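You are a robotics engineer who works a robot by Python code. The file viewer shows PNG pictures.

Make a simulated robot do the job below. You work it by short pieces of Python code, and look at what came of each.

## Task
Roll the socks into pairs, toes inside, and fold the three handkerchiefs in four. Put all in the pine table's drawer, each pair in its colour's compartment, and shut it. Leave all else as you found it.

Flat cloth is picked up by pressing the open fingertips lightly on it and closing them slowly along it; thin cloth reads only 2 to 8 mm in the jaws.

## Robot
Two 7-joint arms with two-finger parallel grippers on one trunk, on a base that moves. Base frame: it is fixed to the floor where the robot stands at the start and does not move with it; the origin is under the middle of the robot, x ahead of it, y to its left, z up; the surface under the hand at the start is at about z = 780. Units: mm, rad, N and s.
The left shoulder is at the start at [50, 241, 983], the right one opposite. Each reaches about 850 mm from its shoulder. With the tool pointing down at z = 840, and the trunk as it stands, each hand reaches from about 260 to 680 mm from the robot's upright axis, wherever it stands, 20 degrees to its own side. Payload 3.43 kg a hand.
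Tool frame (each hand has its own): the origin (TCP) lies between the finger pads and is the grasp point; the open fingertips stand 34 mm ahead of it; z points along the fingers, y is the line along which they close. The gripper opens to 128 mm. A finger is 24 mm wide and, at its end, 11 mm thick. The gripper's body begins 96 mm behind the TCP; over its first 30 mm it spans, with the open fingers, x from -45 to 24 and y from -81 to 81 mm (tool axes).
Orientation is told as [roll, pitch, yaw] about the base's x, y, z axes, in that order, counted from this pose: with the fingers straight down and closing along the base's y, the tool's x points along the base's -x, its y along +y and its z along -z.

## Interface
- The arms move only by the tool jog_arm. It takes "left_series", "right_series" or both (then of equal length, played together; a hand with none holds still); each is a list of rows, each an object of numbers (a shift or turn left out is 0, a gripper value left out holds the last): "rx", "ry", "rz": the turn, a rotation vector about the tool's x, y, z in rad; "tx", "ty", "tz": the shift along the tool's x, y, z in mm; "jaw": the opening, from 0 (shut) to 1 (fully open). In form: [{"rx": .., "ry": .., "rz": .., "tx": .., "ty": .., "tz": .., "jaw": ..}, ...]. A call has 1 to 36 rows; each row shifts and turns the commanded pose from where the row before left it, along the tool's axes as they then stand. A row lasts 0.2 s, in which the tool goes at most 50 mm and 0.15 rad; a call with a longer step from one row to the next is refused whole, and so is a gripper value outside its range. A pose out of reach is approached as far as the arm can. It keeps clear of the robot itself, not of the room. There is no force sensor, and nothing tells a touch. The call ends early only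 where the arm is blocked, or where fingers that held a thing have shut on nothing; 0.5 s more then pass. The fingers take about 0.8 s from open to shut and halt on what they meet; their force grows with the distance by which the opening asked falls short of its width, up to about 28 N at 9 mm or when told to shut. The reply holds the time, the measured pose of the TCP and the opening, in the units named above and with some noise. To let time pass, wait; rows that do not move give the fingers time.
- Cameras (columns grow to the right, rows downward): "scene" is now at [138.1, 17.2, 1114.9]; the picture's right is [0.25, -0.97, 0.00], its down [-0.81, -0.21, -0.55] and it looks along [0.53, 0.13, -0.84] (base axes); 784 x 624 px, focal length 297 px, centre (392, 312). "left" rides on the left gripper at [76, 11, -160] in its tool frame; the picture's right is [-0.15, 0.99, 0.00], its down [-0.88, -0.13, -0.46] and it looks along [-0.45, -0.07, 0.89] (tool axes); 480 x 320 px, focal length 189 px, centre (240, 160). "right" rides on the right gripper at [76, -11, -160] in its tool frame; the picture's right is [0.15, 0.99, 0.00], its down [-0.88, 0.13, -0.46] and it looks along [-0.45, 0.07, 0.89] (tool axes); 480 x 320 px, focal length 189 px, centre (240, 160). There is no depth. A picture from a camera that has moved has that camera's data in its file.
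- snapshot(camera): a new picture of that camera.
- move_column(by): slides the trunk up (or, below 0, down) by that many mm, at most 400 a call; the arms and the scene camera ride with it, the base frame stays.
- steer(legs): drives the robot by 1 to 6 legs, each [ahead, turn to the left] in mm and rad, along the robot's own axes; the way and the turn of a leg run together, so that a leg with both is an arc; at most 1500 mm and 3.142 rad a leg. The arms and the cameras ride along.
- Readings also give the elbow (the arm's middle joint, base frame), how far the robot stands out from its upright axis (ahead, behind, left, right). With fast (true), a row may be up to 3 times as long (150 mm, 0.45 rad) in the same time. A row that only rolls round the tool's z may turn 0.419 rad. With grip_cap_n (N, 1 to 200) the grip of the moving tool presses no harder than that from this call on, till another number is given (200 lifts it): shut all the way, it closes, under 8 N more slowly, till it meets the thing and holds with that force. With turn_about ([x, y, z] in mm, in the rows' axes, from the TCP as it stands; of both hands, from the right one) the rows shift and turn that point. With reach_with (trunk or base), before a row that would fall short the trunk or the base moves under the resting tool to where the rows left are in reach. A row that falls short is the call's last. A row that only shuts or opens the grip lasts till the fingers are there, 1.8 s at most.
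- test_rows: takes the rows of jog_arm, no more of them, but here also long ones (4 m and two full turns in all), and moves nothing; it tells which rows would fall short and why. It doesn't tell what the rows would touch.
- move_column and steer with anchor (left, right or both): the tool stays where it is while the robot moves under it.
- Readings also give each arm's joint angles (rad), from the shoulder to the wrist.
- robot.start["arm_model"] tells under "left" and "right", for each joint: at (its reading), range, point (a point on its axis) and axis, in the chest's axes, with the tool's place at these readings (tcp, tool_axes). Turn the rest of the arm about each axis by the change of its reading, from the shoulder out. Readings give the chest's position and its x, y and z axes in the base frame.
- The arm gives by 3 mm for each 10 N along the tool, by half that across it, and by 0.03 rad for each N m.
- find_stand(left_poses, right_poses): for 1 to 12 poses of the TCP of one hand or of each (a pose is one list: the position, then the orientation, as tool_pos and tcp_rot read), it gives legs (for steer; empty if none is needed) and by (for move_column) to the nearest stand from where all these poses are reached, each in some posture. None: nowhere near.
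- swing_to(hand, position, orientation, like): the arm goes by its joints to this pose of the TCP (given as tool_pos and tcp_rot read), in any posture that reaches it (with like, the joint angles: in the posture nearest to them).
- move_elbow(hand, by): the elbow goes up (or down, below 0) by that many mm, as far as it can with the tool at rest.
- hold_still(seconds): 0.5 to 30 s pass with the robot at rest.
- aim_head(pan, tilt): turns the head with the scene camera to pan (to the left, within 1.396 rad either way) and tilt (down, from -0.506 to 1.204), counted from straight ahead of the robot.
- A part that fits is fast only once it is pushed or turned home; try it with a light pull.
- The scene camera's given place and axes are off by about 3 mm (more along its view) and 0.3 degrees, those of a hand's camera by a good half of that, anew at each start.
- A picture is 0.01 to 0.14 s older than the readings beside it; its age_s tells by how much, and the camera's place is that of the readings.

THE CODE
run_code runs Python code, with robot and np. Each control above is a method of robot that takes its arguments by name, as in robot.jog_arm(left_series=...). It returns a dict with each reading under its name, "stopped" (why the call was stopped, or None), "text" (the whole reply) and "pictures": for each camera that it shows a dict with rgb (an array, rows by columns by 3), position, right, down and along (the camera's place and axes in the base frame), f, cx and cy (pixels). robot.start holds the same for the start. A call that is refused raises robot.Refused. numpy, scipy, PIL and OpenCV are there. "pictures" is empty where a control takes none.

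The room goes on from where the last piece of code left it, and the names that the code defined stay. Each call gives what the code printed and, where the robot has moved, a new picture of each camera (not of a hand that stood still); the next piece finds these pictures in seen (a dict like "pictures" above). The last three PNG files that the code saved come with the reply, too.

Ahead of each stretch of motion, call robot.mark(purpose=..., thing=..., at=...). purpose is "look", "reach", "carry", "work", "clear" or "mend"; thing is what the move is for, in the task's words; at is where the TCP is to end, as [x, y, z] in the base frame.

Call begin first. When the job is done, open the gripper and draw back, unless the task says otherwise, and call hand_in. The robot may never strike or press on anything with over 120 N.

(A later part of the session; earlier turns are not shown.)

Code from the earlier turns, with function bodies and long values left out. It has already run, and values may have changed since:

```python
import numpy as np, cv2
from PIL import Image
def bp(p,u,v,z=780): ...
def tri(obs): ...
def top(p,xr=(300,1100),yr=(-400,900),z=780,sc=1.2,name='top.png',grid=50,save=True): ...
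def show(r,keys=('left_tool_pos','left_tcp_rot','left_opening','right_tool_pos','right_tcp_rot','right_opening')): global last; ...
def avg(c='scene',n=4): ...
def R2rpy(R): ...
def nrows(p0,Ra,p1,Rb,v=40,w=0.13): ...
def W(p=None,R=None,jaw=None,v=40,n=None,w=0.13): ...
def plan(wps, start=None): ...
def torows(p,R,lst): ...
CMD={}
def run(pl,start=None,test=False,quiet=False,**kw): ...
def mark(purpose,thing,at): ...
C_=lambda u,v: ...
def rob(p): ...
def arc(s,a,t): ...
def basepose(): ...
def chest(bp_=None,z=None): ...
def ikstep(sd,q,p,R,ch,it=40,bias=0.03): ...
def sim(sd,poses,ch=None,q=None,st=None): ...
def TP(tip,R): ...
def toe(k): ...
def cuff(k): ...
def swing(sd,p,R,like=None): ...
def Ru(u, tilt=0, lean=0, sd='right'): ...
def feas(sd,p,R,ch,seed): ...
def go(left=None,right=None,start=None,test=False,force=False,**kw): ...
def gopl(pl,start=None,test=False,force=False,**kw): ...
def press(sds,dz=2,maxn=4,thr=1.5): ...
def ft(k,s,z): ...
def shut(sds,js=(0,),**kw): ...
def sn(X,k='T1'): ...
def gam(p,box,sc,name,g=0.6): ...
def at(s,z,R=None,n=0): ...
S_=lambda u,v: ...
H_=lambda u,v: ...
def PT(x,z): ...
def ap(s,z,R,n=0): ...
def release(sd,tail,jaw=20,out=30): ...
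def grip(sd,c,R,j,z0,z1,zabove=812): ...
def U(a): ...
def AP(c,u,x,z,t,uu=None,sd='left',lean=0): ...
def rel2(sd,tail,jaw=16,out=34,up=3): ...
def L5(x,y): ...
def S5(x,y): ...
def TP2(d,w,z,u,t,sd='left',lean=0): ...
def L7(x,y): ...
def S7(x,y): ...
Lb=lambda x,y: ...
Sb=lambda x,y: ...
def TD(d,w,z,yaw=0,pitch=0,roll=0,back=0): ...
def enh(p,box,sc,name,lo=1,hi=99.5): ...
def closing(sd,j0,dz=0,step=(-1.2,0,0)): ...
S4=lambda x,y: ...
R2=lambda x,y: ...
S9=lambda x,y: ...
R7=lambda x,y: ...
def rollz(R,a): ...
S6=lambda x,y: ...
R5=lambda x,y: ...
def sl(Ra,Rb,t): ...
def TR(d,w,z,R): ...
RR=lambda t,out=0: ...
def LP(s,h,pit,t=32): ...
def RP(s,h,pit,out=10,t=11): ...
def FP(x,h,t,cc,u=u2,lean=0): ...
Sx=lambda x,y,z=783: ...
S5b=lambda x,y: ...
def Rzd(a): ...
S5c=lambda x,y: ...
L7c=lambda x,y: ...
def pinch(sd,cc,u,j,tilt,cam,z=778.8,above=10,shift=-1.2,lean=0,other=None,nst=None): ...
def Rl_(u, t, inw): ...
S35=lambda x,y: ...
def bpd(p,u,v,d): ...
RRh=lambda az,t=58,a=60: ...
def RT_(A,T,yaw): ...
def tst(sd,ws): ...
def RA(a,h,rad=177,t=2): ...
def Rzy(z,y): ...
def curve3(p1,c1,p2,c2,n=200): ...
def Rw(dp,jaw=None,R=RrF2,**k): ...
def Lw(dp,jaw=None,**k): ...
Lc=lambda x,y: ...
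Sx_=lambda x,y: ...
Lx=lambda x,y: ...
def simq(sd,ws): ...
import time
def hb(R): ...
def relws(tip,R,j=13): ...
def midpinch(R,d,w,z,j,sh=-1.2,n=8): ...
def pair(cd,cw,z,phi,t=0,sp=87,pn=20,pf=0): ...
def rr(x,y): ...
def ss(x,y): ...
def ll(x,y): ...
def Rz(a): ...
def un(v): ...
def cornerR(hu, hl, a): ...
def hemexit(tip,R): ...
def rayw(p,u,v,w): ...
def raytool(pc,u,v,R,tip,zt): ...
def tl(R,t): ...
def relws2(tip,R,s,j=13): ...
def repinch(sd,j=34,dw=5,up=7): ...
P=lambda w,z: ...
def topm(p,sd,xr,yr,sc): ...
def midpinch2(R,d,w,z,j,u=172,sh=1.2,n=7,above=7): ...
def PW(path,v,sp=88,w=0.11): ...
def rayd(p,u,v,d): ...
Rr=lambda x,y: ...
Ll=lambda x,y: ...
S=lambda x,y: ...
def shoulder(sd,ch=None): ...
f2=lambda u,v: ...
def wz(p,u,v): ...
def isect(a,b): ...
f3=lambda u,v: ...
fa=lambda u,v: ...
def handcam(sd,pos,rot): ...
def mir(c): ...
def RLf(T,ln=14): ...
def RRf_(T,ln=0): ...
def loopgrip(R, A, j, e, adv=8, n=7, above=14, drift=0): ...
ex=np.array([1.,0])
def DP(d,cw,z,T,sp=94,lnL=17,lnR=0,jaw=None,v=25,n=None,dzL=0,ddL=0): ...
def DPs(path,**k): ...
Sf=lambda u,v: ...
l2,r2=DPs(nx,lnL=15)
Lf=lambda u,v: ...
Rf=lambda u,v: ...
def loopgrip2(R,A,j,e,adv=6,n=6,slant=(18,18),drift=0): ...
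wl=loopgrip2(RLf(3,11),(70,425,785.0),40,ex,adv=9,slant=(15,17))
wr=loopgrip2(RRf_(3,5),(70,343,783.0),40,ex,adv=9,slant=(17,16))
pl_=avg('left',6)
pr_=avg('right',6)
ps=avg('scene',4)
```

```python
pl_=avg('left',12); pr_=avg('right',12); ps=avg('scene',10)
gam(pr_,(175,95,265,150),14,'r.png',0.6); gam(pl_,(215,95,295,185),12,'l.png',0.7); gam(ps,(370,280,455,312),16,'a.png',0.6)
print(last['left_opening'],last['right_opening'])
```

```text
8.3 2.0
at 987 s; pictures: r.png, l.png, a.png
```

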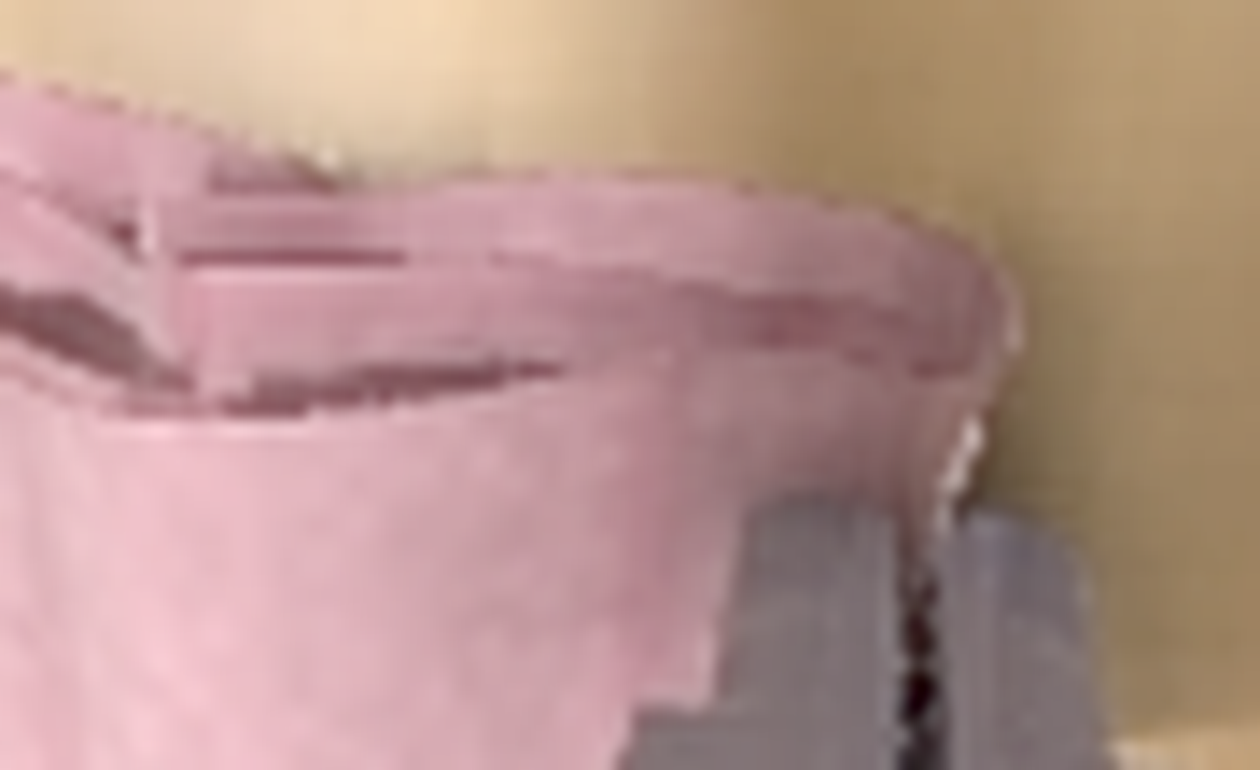

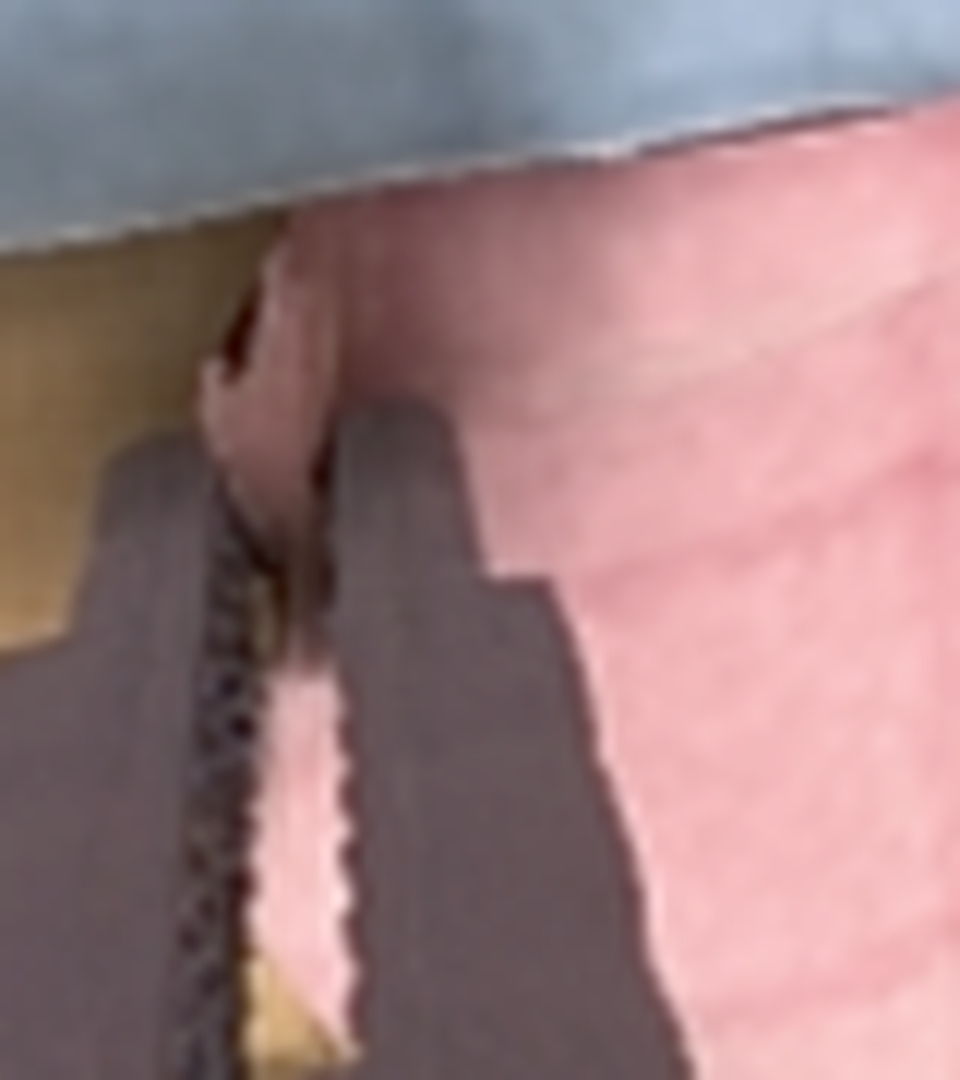

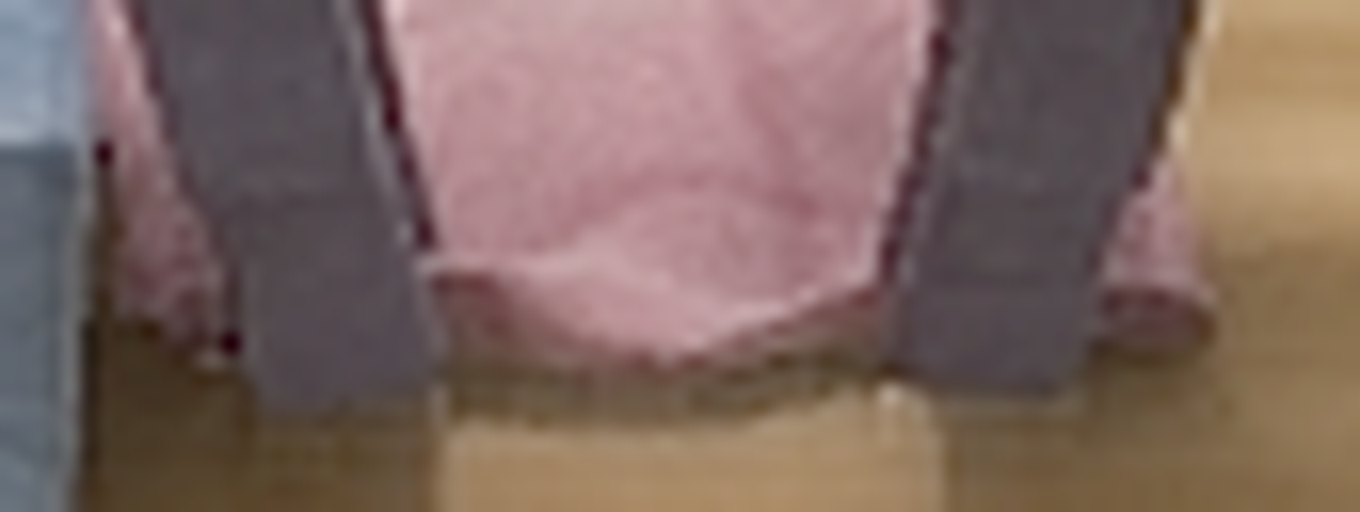

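```python
def tips(sd): return CMD[sd][0]+34*CMD[sd][1][:,2]
wl=[];wr=[]
tL,tR=tips('left'),tips('right'); print(tL,tR)
js=[14,20,26,32,38,38]
for i,jj in enumerate(js):
    f=max(i,0)/5; T=3*(1-f)
    wl.append(W(*TR(tL[0]+11.5*f,tL[1],tL[2]-0.6-0.3*(i>0),RLf(T,11)),jaw=jj,n=1)); wr.append(W(*TR(tR[0]+11.5*f,tR[1],tR[2]-0.4,RRf_(T,5)),jaw=jj,n=1))
mark('mend','pink handkerchief',wr[-1]['p'])
r=go(left=wl,right=wr,start=dict(CMD))
pl_=avg('left',8); pr_=avg('right',8)
gam(pr_,(95,80,285,190),7,'r.png',0.7); gam(pl_,(195,80,365,200),7,'l.png',0.8)
```

```text
[ 80.4979443  425.         786.37850393] [ 80.4979443  343.         784.37850393]
6 rows: every row is in reach
left err [-2.  -0.3 -0.2] 0.002
right err [0.7 0.2 1.1] 0.004
t 989.2 stopped: None
  left T [ 90.  431.2 818.7] rot [0.0, -0.194, -1.827] open 37.6 q [ 1.57 -0.04 -1.7   0.6   1.84 -1.39 -0.96] elb [-163.  638. 1070.]
  right T [ 92.7 340.2 818.9] rot [0.002, -0.091, 1.313] open 38.1 q [ 1.42  0.12 -1.26  0.76  1.33 -1.61 -0.97] elb [-165.  168. 1033.]
  base T [-524.6  427.1] hd -0.007 chest [-522.6  429.8 1072.1]
at 989 s; pictures: scene, right, left, r.png, l.png
```

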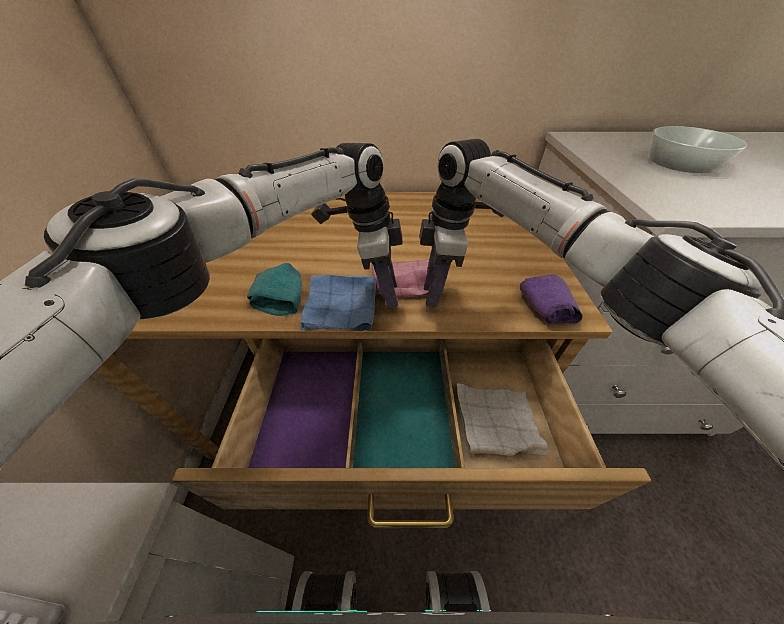

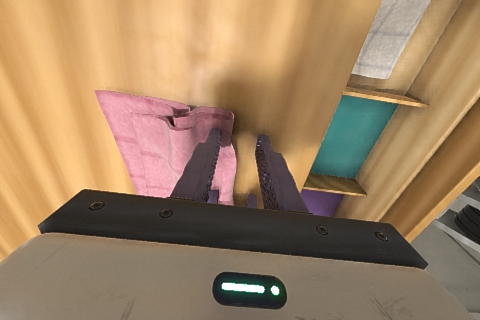

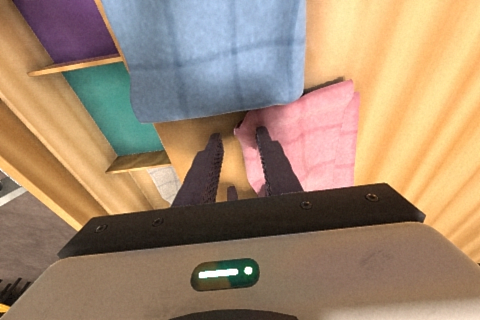

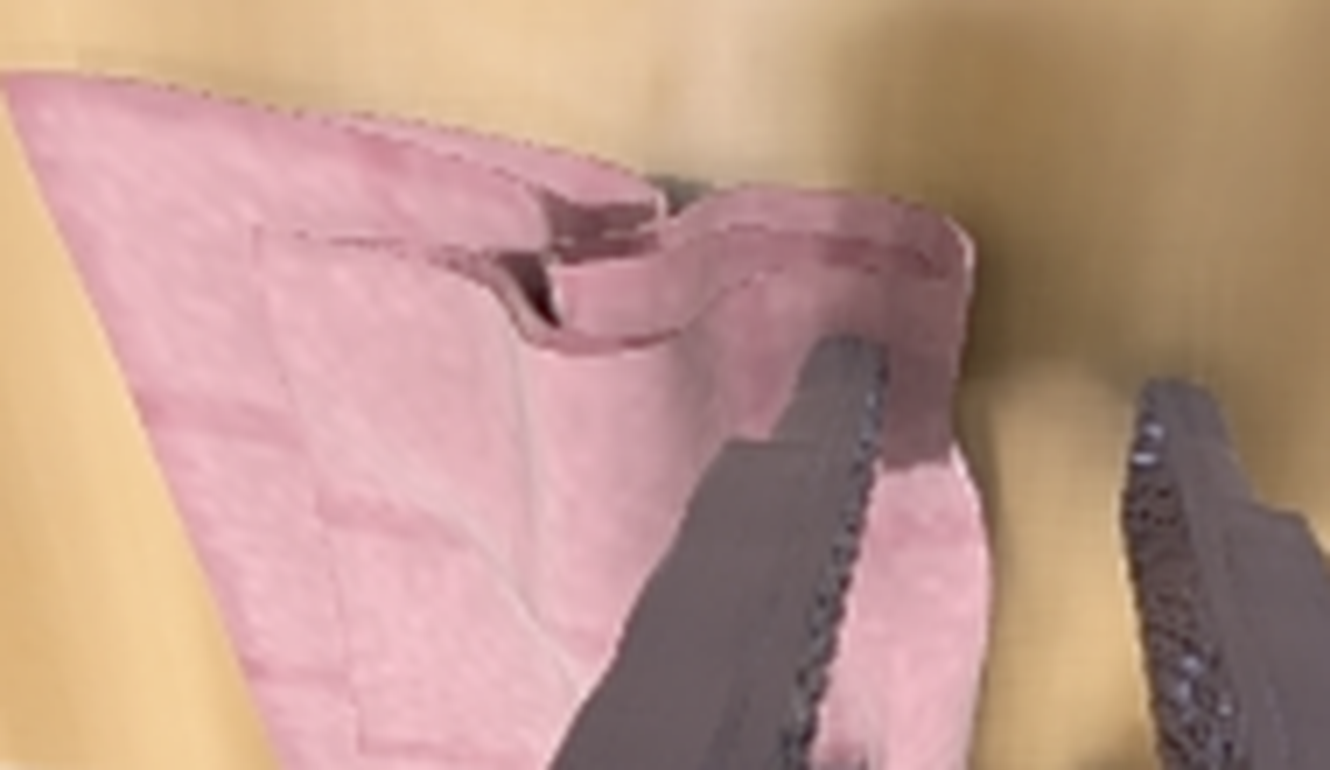

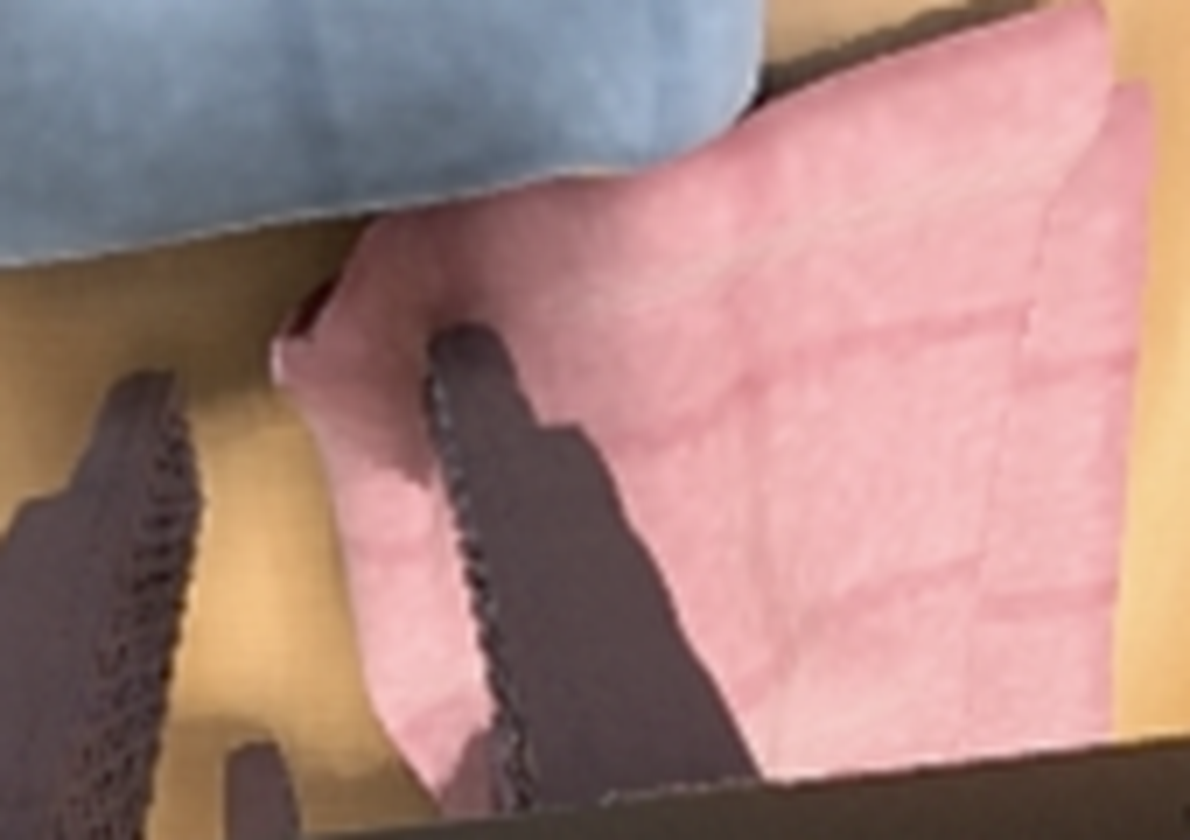

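```python
def PK(d,dz,jaw=38,v=10,n=None,T=0): return W(*TR(d+1,425,785.0+dz,RLf(T,11)),jaw=jaw,v=v,n=n),W(*TR(d,343,783.0+dz,RRf_(T,5)),jaw=jaw,v=v,n=n)
seq=[PK(90,-1.2,n=1),PK(52,-1.2,v=9),PK(52,9,v=8),PK(72,8,v=8),PK(76,1,v=6),PK(76,-2.6,n=2)]
wl=[a for a,b in seq]; wr=[b for a,b in seq]
r=go(left=wl,right=wr,start=dict(CMD))
pl_=avg('left',8); pr_=avg('right',8)
gam(pr_,(95,80,285,190),7,'r.png',0.7); gam(pl_,(195,80,365,200),7,'l.png',0.8)
a=top(pr_,(30,250),(290,480),785,3,save=False); b=top(pl_,(30,250),(290,480),785,3,save=False); Image.fromarray(np.hstack([a,b])).save('t.png')
```

```text
15 rows: every row is in reach
left err [-1.   0.3  2.8] 0.005
right err [1.  0.5 4. ] 0.005
t 992.5 stopped: None
  left T [ 76.  431.8 818.6] rot [0.005, -0.192, -1.827] open 37.4 q [ 1.58  0.04 -1.71  0.76  1.83 -1.35 -0.87] elb [-161.  661. 1074.]
  right T [ 77.  340.5 818.3] rot [-0.005, -0.089, 1.314] open 37.9 q [ 1.39  0.18 -1.24  0.91  1.31 -1.63 -0.89] elb [-169.  149. 1023.]
  base T [-524.7  427.1] hd -0.007 chest [-523.4  429.9 1072.1]
at 993 s; pictures: scene, right, left, r.png, l.png, t.png
```

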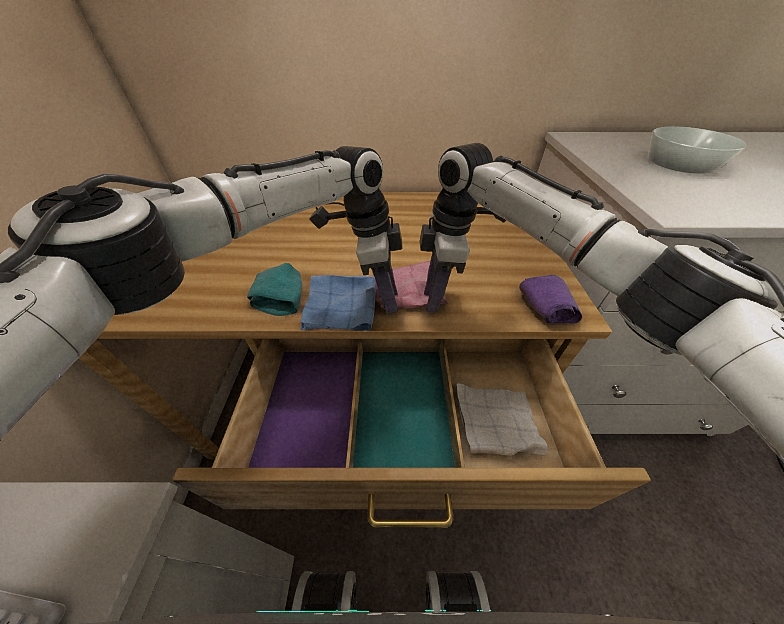

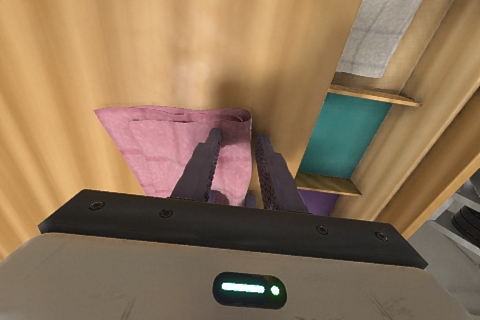

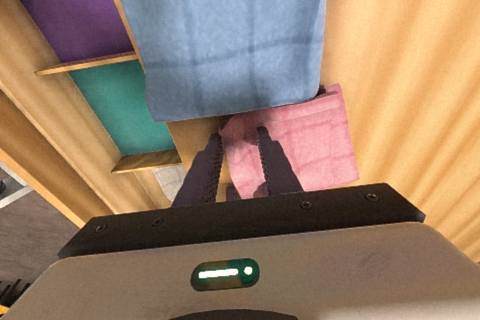

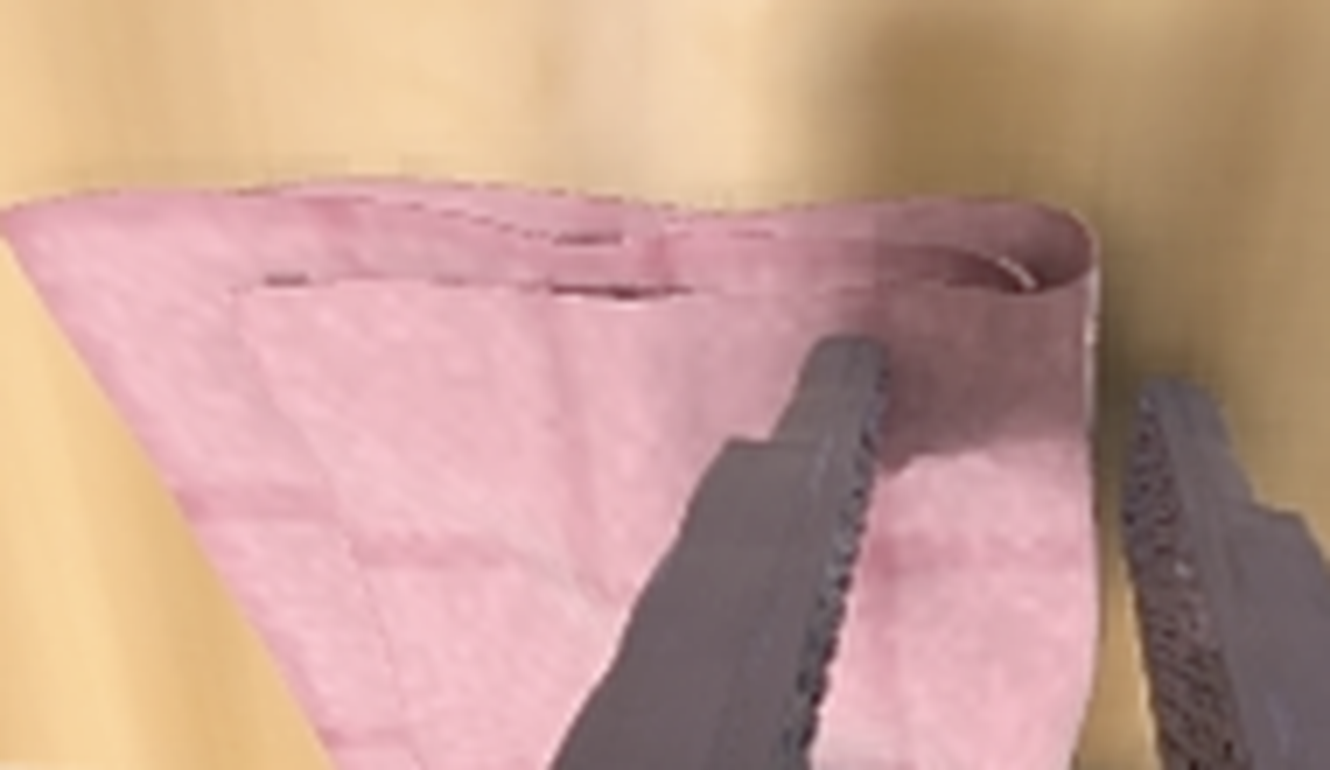

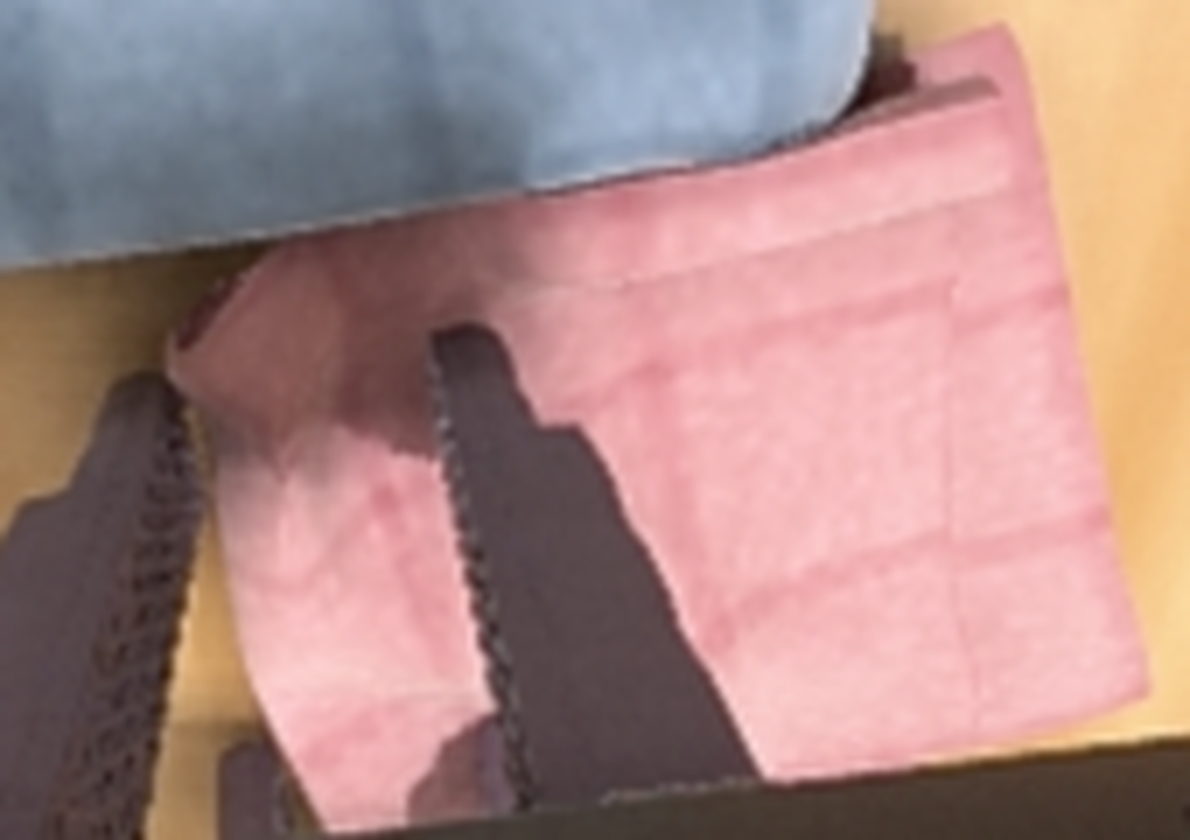

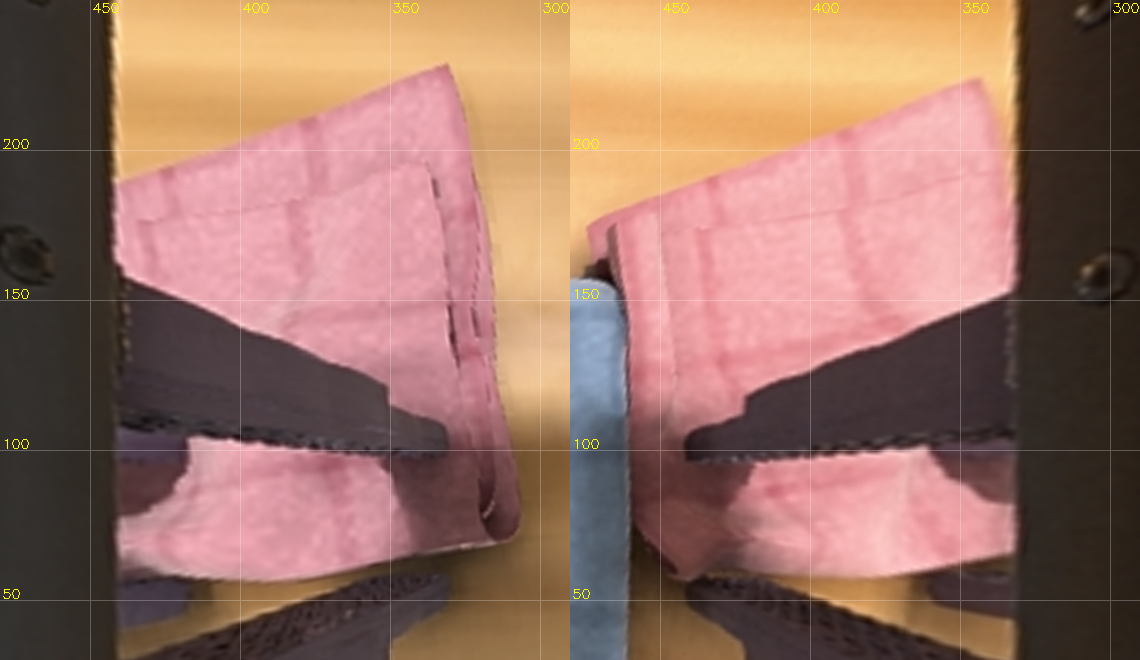

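```python
js=np.linspace(38,0,8)
seq=[]
for i in range(1,9):
    jj=js[min(i,7)]; jprev=js[i-1] if i>1 else js[0]-2.5
    seq.append(PK(76+(38-max(jprev,3))/2,-1.6,jaw=jj,n=1,T=min(2,i*0.7)))
seq.append(PK(76+17.5,0,jaw=0,n=1,T=2))
wl=[a for a,b in seq]; wr=[b for a,b in seq]
r=go(left=wl,right=wr,start=dict(CMD))
pl_=avg('left',8); pr_=avg('right',8); ps=avg('scene',6)
gam(pr_,(115,80,285,190),8,'r.png',0.7); gam(pl_,(205,80,355,200),7,'l.png',0.8); gam(ps,(365,255,455,312),14,'a.png',0.7)
```

```text
9 rows: every row is in reach
left err [-1.1 -0.8  0.7] 0.006
right err [0.2 0.8 2.4] 0.005
t 994.6 stopped: None
  left T [ 92.2 430.7 819.1] rot [0.037, -0.197, -1.836] open 3.6 q [ 1.57 -0.   -1.7   0.67  1.81 -1.34 -0.92] elb [-161.  649. 1072.]
  right T [ 92.5 340.8 819.2] rot [-0.038, -0.091, 1.32] open 3.7 q [ 1.41  0.16 -1.26  0.84  1.31 -1.58 -0.93] elb [-168.  157. 1030.]
  base T [-524.6  427.1] hd -0.007 chest [-522.9  430.  1074.6]
at 995 s; pictures: scene, right, left, r.png, l.png, a.png
```

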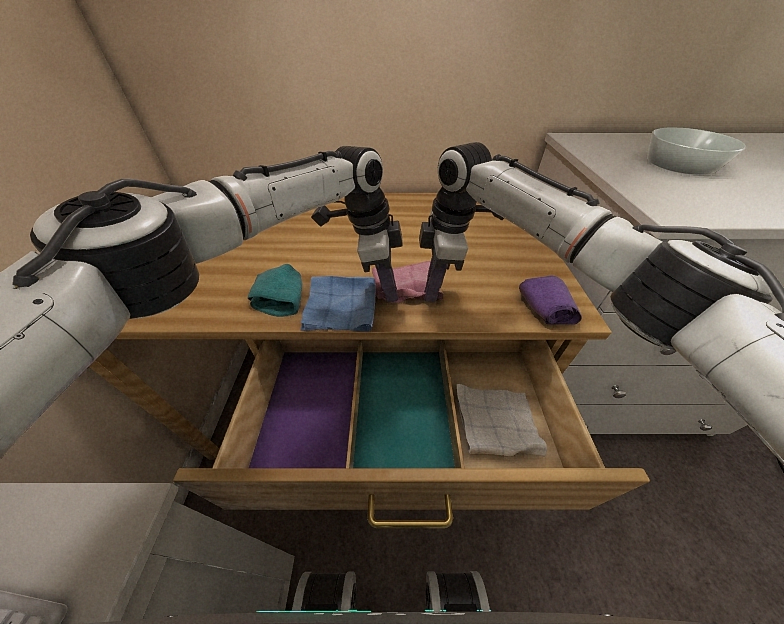

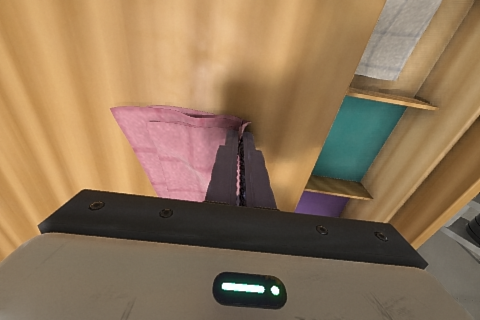

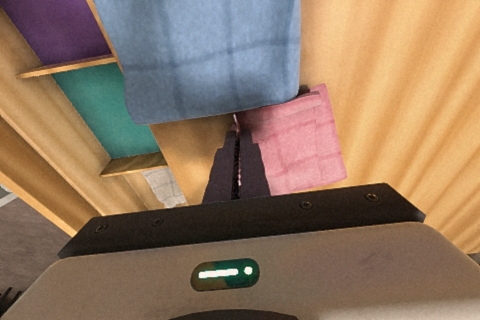

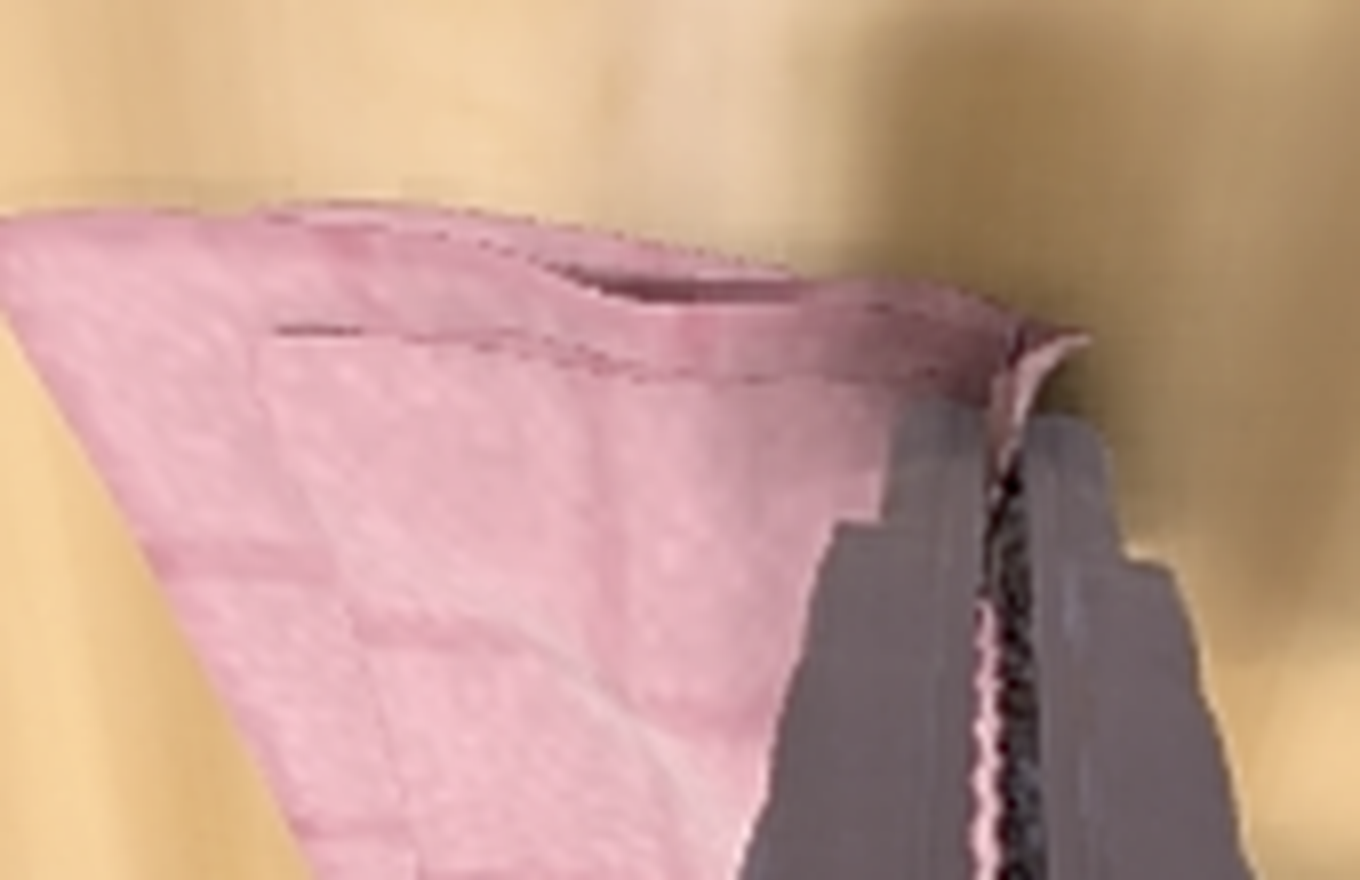

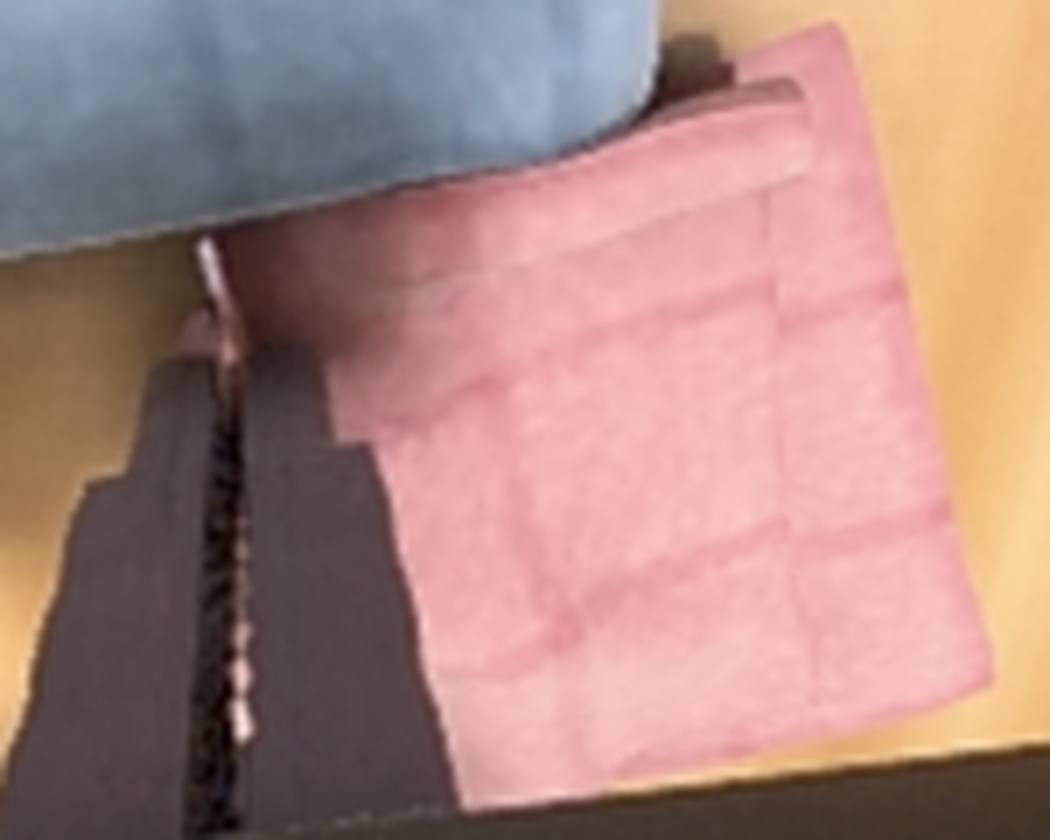

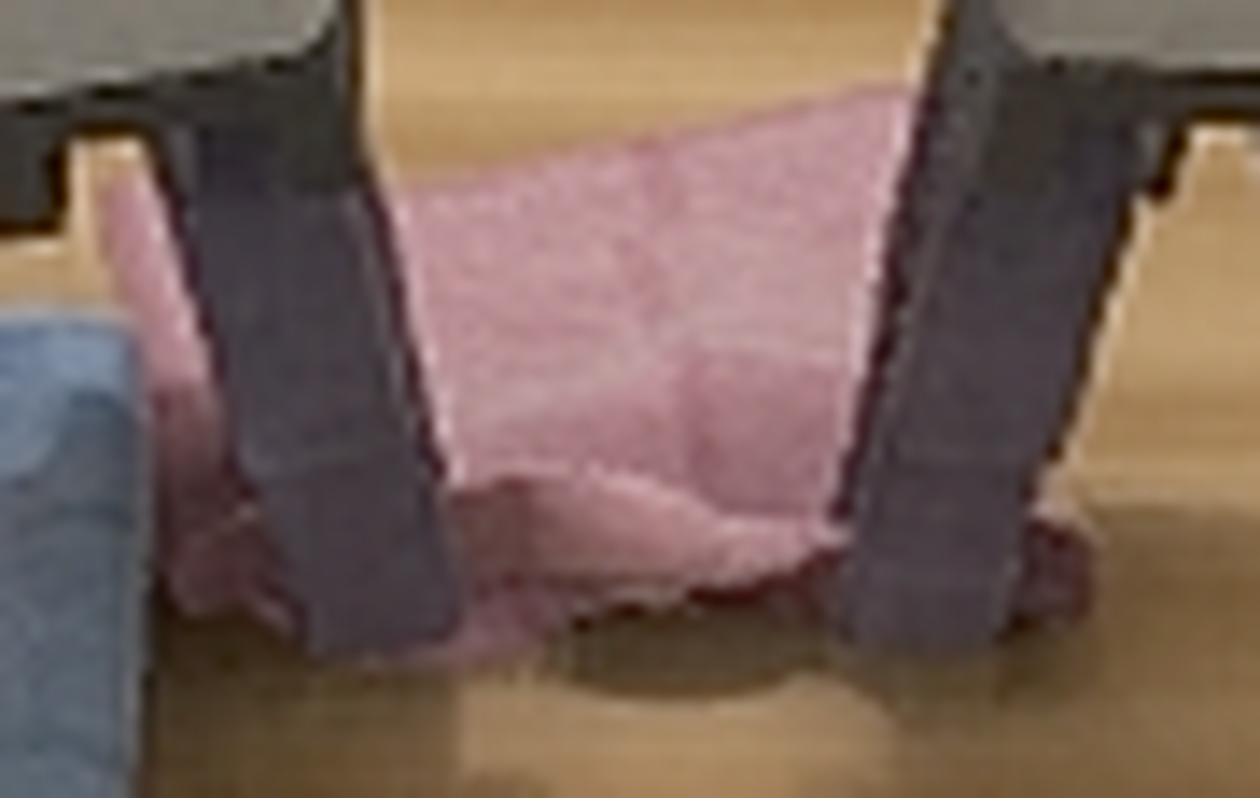

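```python
path=[(90,383,793,3,dict(v=7,dzL=2,lnL=11,lnR=5)),(72,375,820,6,dict(v=16,lnL=11,lnR=5)),(35,362,860,8,dict(lnL=12,lnR=4)),(-5,345,893,8,dict(lnL=13,lnR=3)),(-45,305,903,8,dict(lnL=14,lnR=2)),(-62,235,880,8,dict(v=28)),(-62,190,825,8),(-56,187,760,8)]
wl,wr=DPs(path,lnL=16,v=24,sp=82)
a=go(left=wl,right=wr,start=dict(CMD),test=True)
if 'short' not in a['text']:
    mark('carry','pink handkerchief',[-140,187,655])
    r=go(left=wl,right=wr,start=dict(CMD)); time.sleep(0.6)
    pl_=avg('left',6); pr_=avg('right',6); ps=avg('scene',4)
    gam(pl_,(170,30,350,200),6,'l.png',0.8); gam(pr_,(150,50,310,200),6,'r.png',0.7); gam(ps,(425,320,625,480),6,'a.png',0.8)
```

```text
23 rows: every row is in reach
23 rows: every row is in reach
left err [-1.3 -0.3 -0.4] 0.006
right err [0.5 1.  0.2] 0.003
t 999.7 stopped: None
  left T [-61.8 237.1 792. ] rot [0.14, -0.276, -1.862] open 3.6 q [ 1.6  -0.22 -1.81  1.16  1.62 -1.06 -0.2 ] elb [-173.  584. 1078.]
  right T [-60.3 147.  793.9] rot [-0.14, 0.0, 1.311] open 3.6 q [ 1.28  1.03 -1.36  1.91  1.31 -1.49 -0.7 ] elb [-303.  -67. 1026.]
  base T [-524.6  427.1] hd -0.007 chest [-522.5  430.  1073.4]
at 1001 s; pictures: scene, right, left, l.png, r.png, a.png
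```

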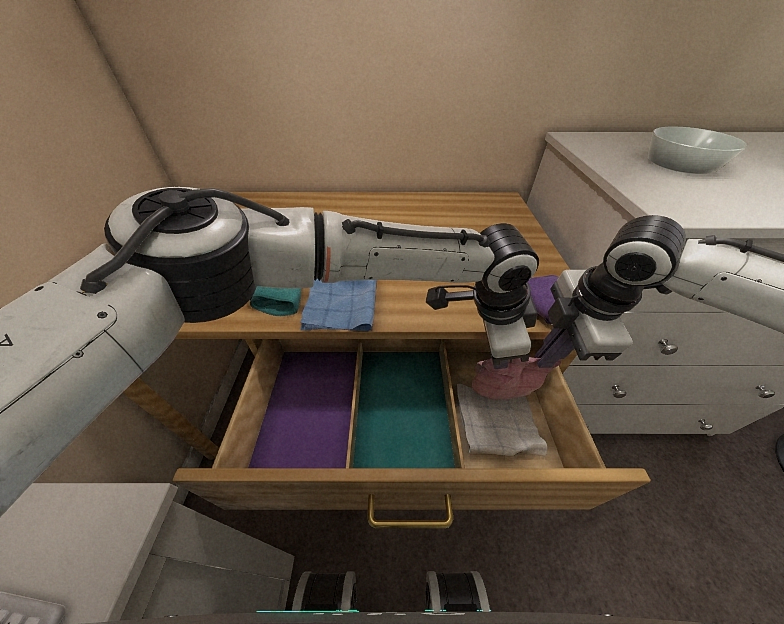

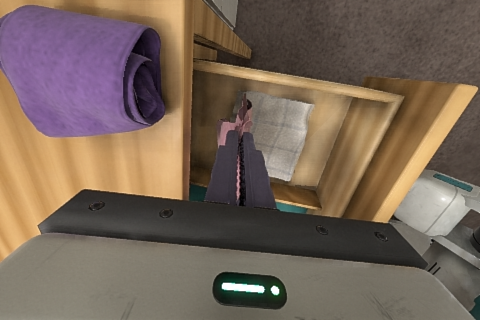

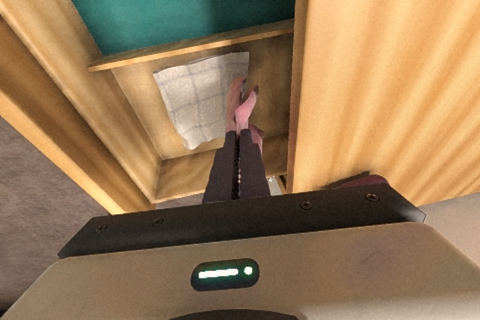

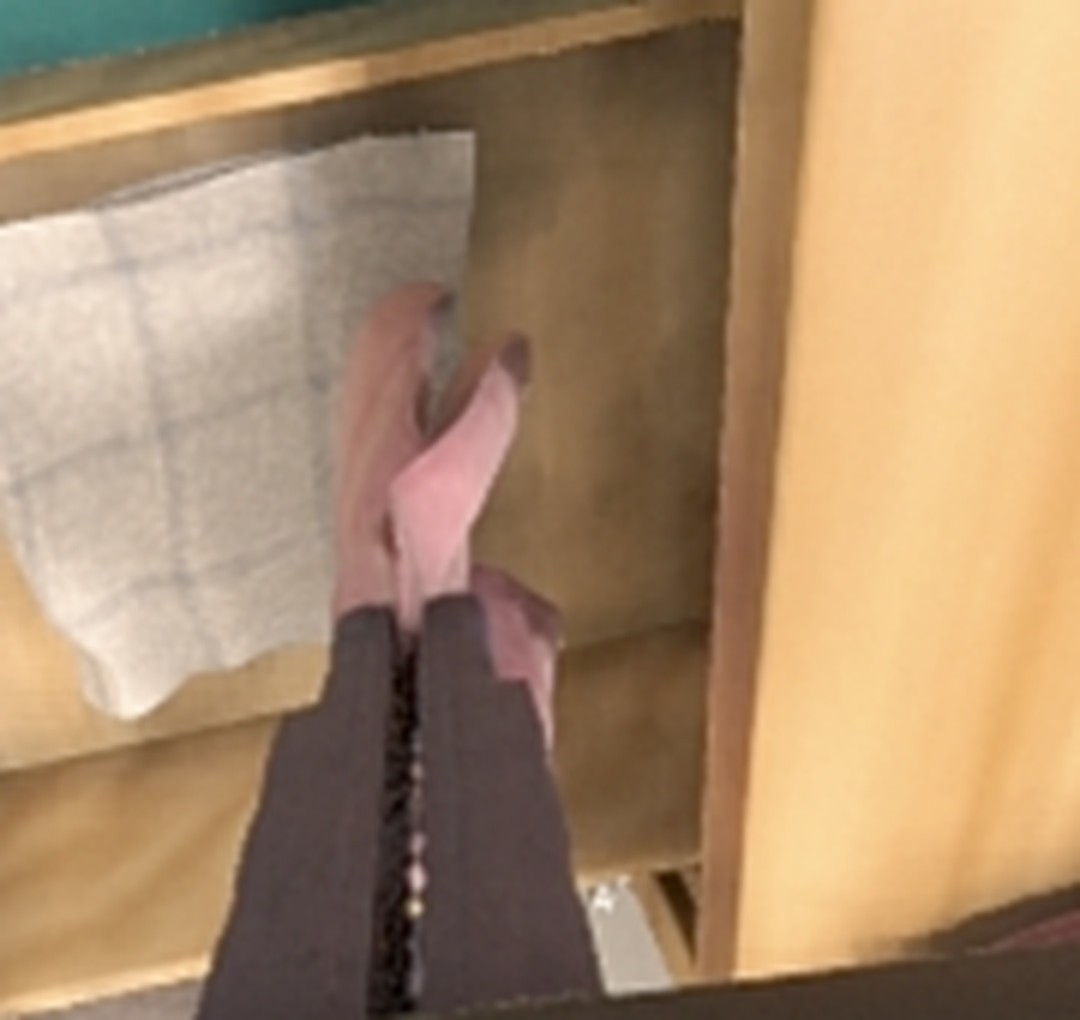

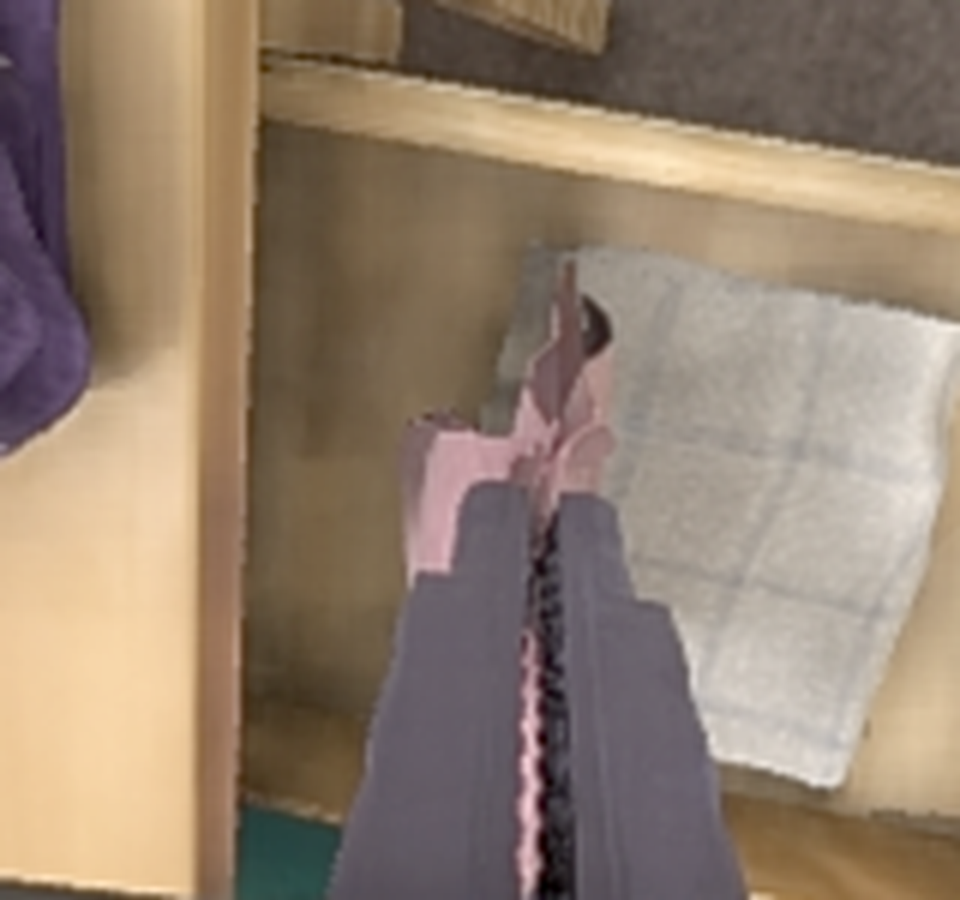

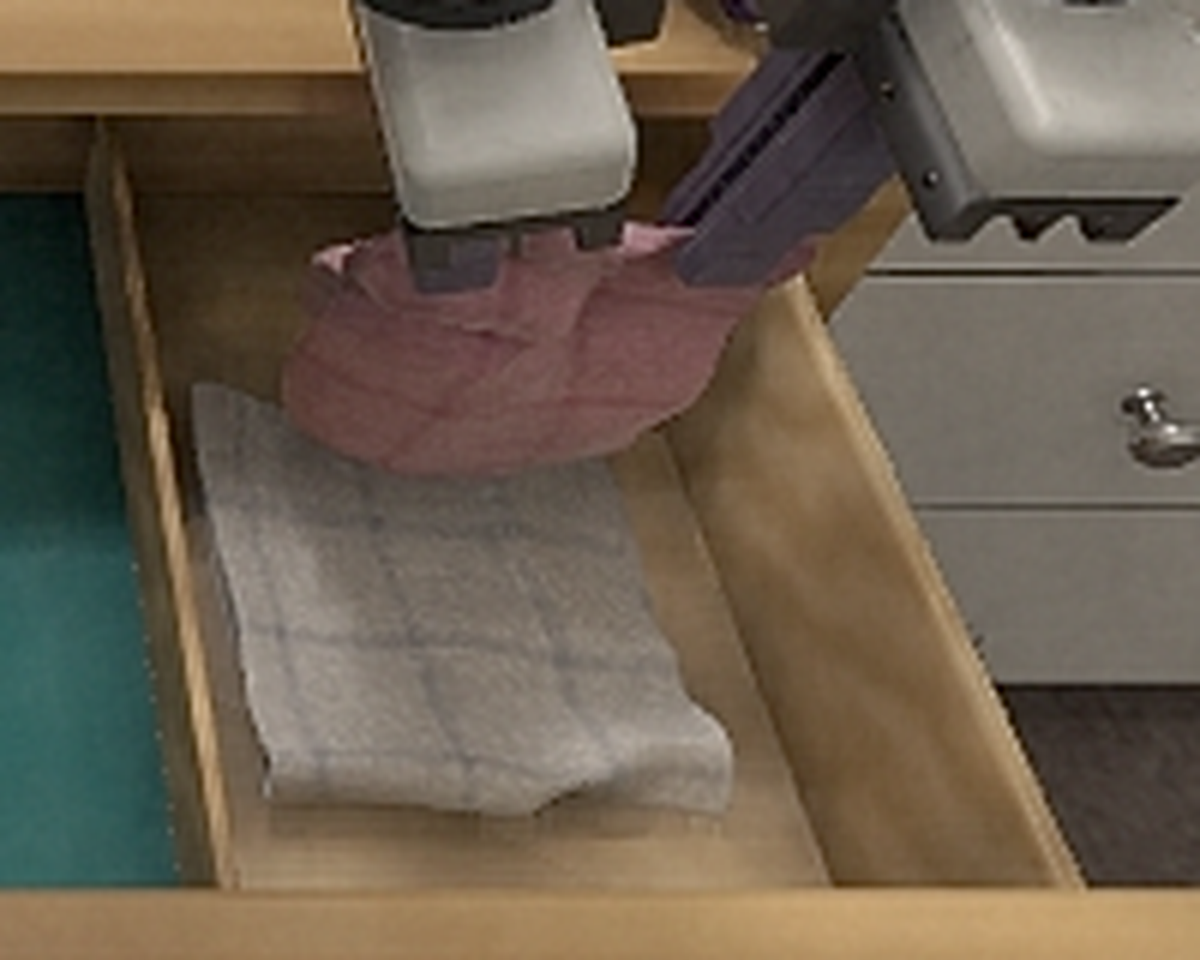

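```python
Lf=lambda u,v:(170+(u+0.5)/6-0.5,30+(v+0.5)/6-0.5)
Rf=lambda u,v:(150+(u+0.5)/6-0.5,50+(v+0.5)/6-0.5)
Sf=lambda u,v:(425+(u+0.5)/6-0.5,320+(v+0.5)/6-0.5)
print('lower right',tri([(pr_,*Rf(572,262)),(ps,*Sf(690,410))]))
print('lower left',tri([(pl_,*Lf(435,285)),(ps,*Sf(285,385))]))
print('top left',tri([(pl_,*Lf(515,340)),(ps,*Sf(300,290))]))
print('top right',tri([(pr_,*Rf(420,420)),(pl_,*Lf(555,620))]))
for z in (625,635): print(z,[bp(ps,*Sf(u,v),z).round() for u,v in((290,415),(400,470),(500,478),(600,455),(690,410))],bp(pr_,*Rf(572,262),z).round(),bp(pl_,*Lf(435,285),z).round())
print([bp(pl_,*Lf(515,340),z).round() for z in(660,680)],[bp(pr_,*Rf(420,420),z).round() for z in(660,680)])
```

```text
lower right (array([-43.57997268, 110.13386329, 647.36796363]), [array([ 0.7, -0.4]), array([-0.4, -0.5])])
lower left (array([-27.07404736, 250.77671705, 635.06138432]), [array([0.3, 1. ]), array([-0.6,  0.2])])
top left (array([-17.65665153, 252.88802446, 683.31630602]), [array([0.4, 1. ]), array([-0.6,  0.2])])
top right (array([ -7.5286981 , 157.34870475, 654.14722375]), [array([-0.4, -0. ]), array([-0.4,  0. ])])
625 [array([-33., 247., 625.]), array([-56., 211., 625.]), array([-59., 176., 625.]), array([-50., 136., 625.]), array([-32.,  97., 625.])] [-40. 114. 625.] [-26. 249. 625.]
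635 [array([-39., 250., 635.]), array([-61., 215., 635.]), array([-64., 180., 635.]), array([-56., 141., 635.]), array([-38., 103., 635.])] [-41. 112. 635.] [-27. 252. 635.]
[array([-13., 245., 660.]), array([-17., 253., 680.])] [array([ -9., 156., 660.]), array([-14., 150., 680.])]
at 1001 s; pictures: none, as the robot has not moved
```

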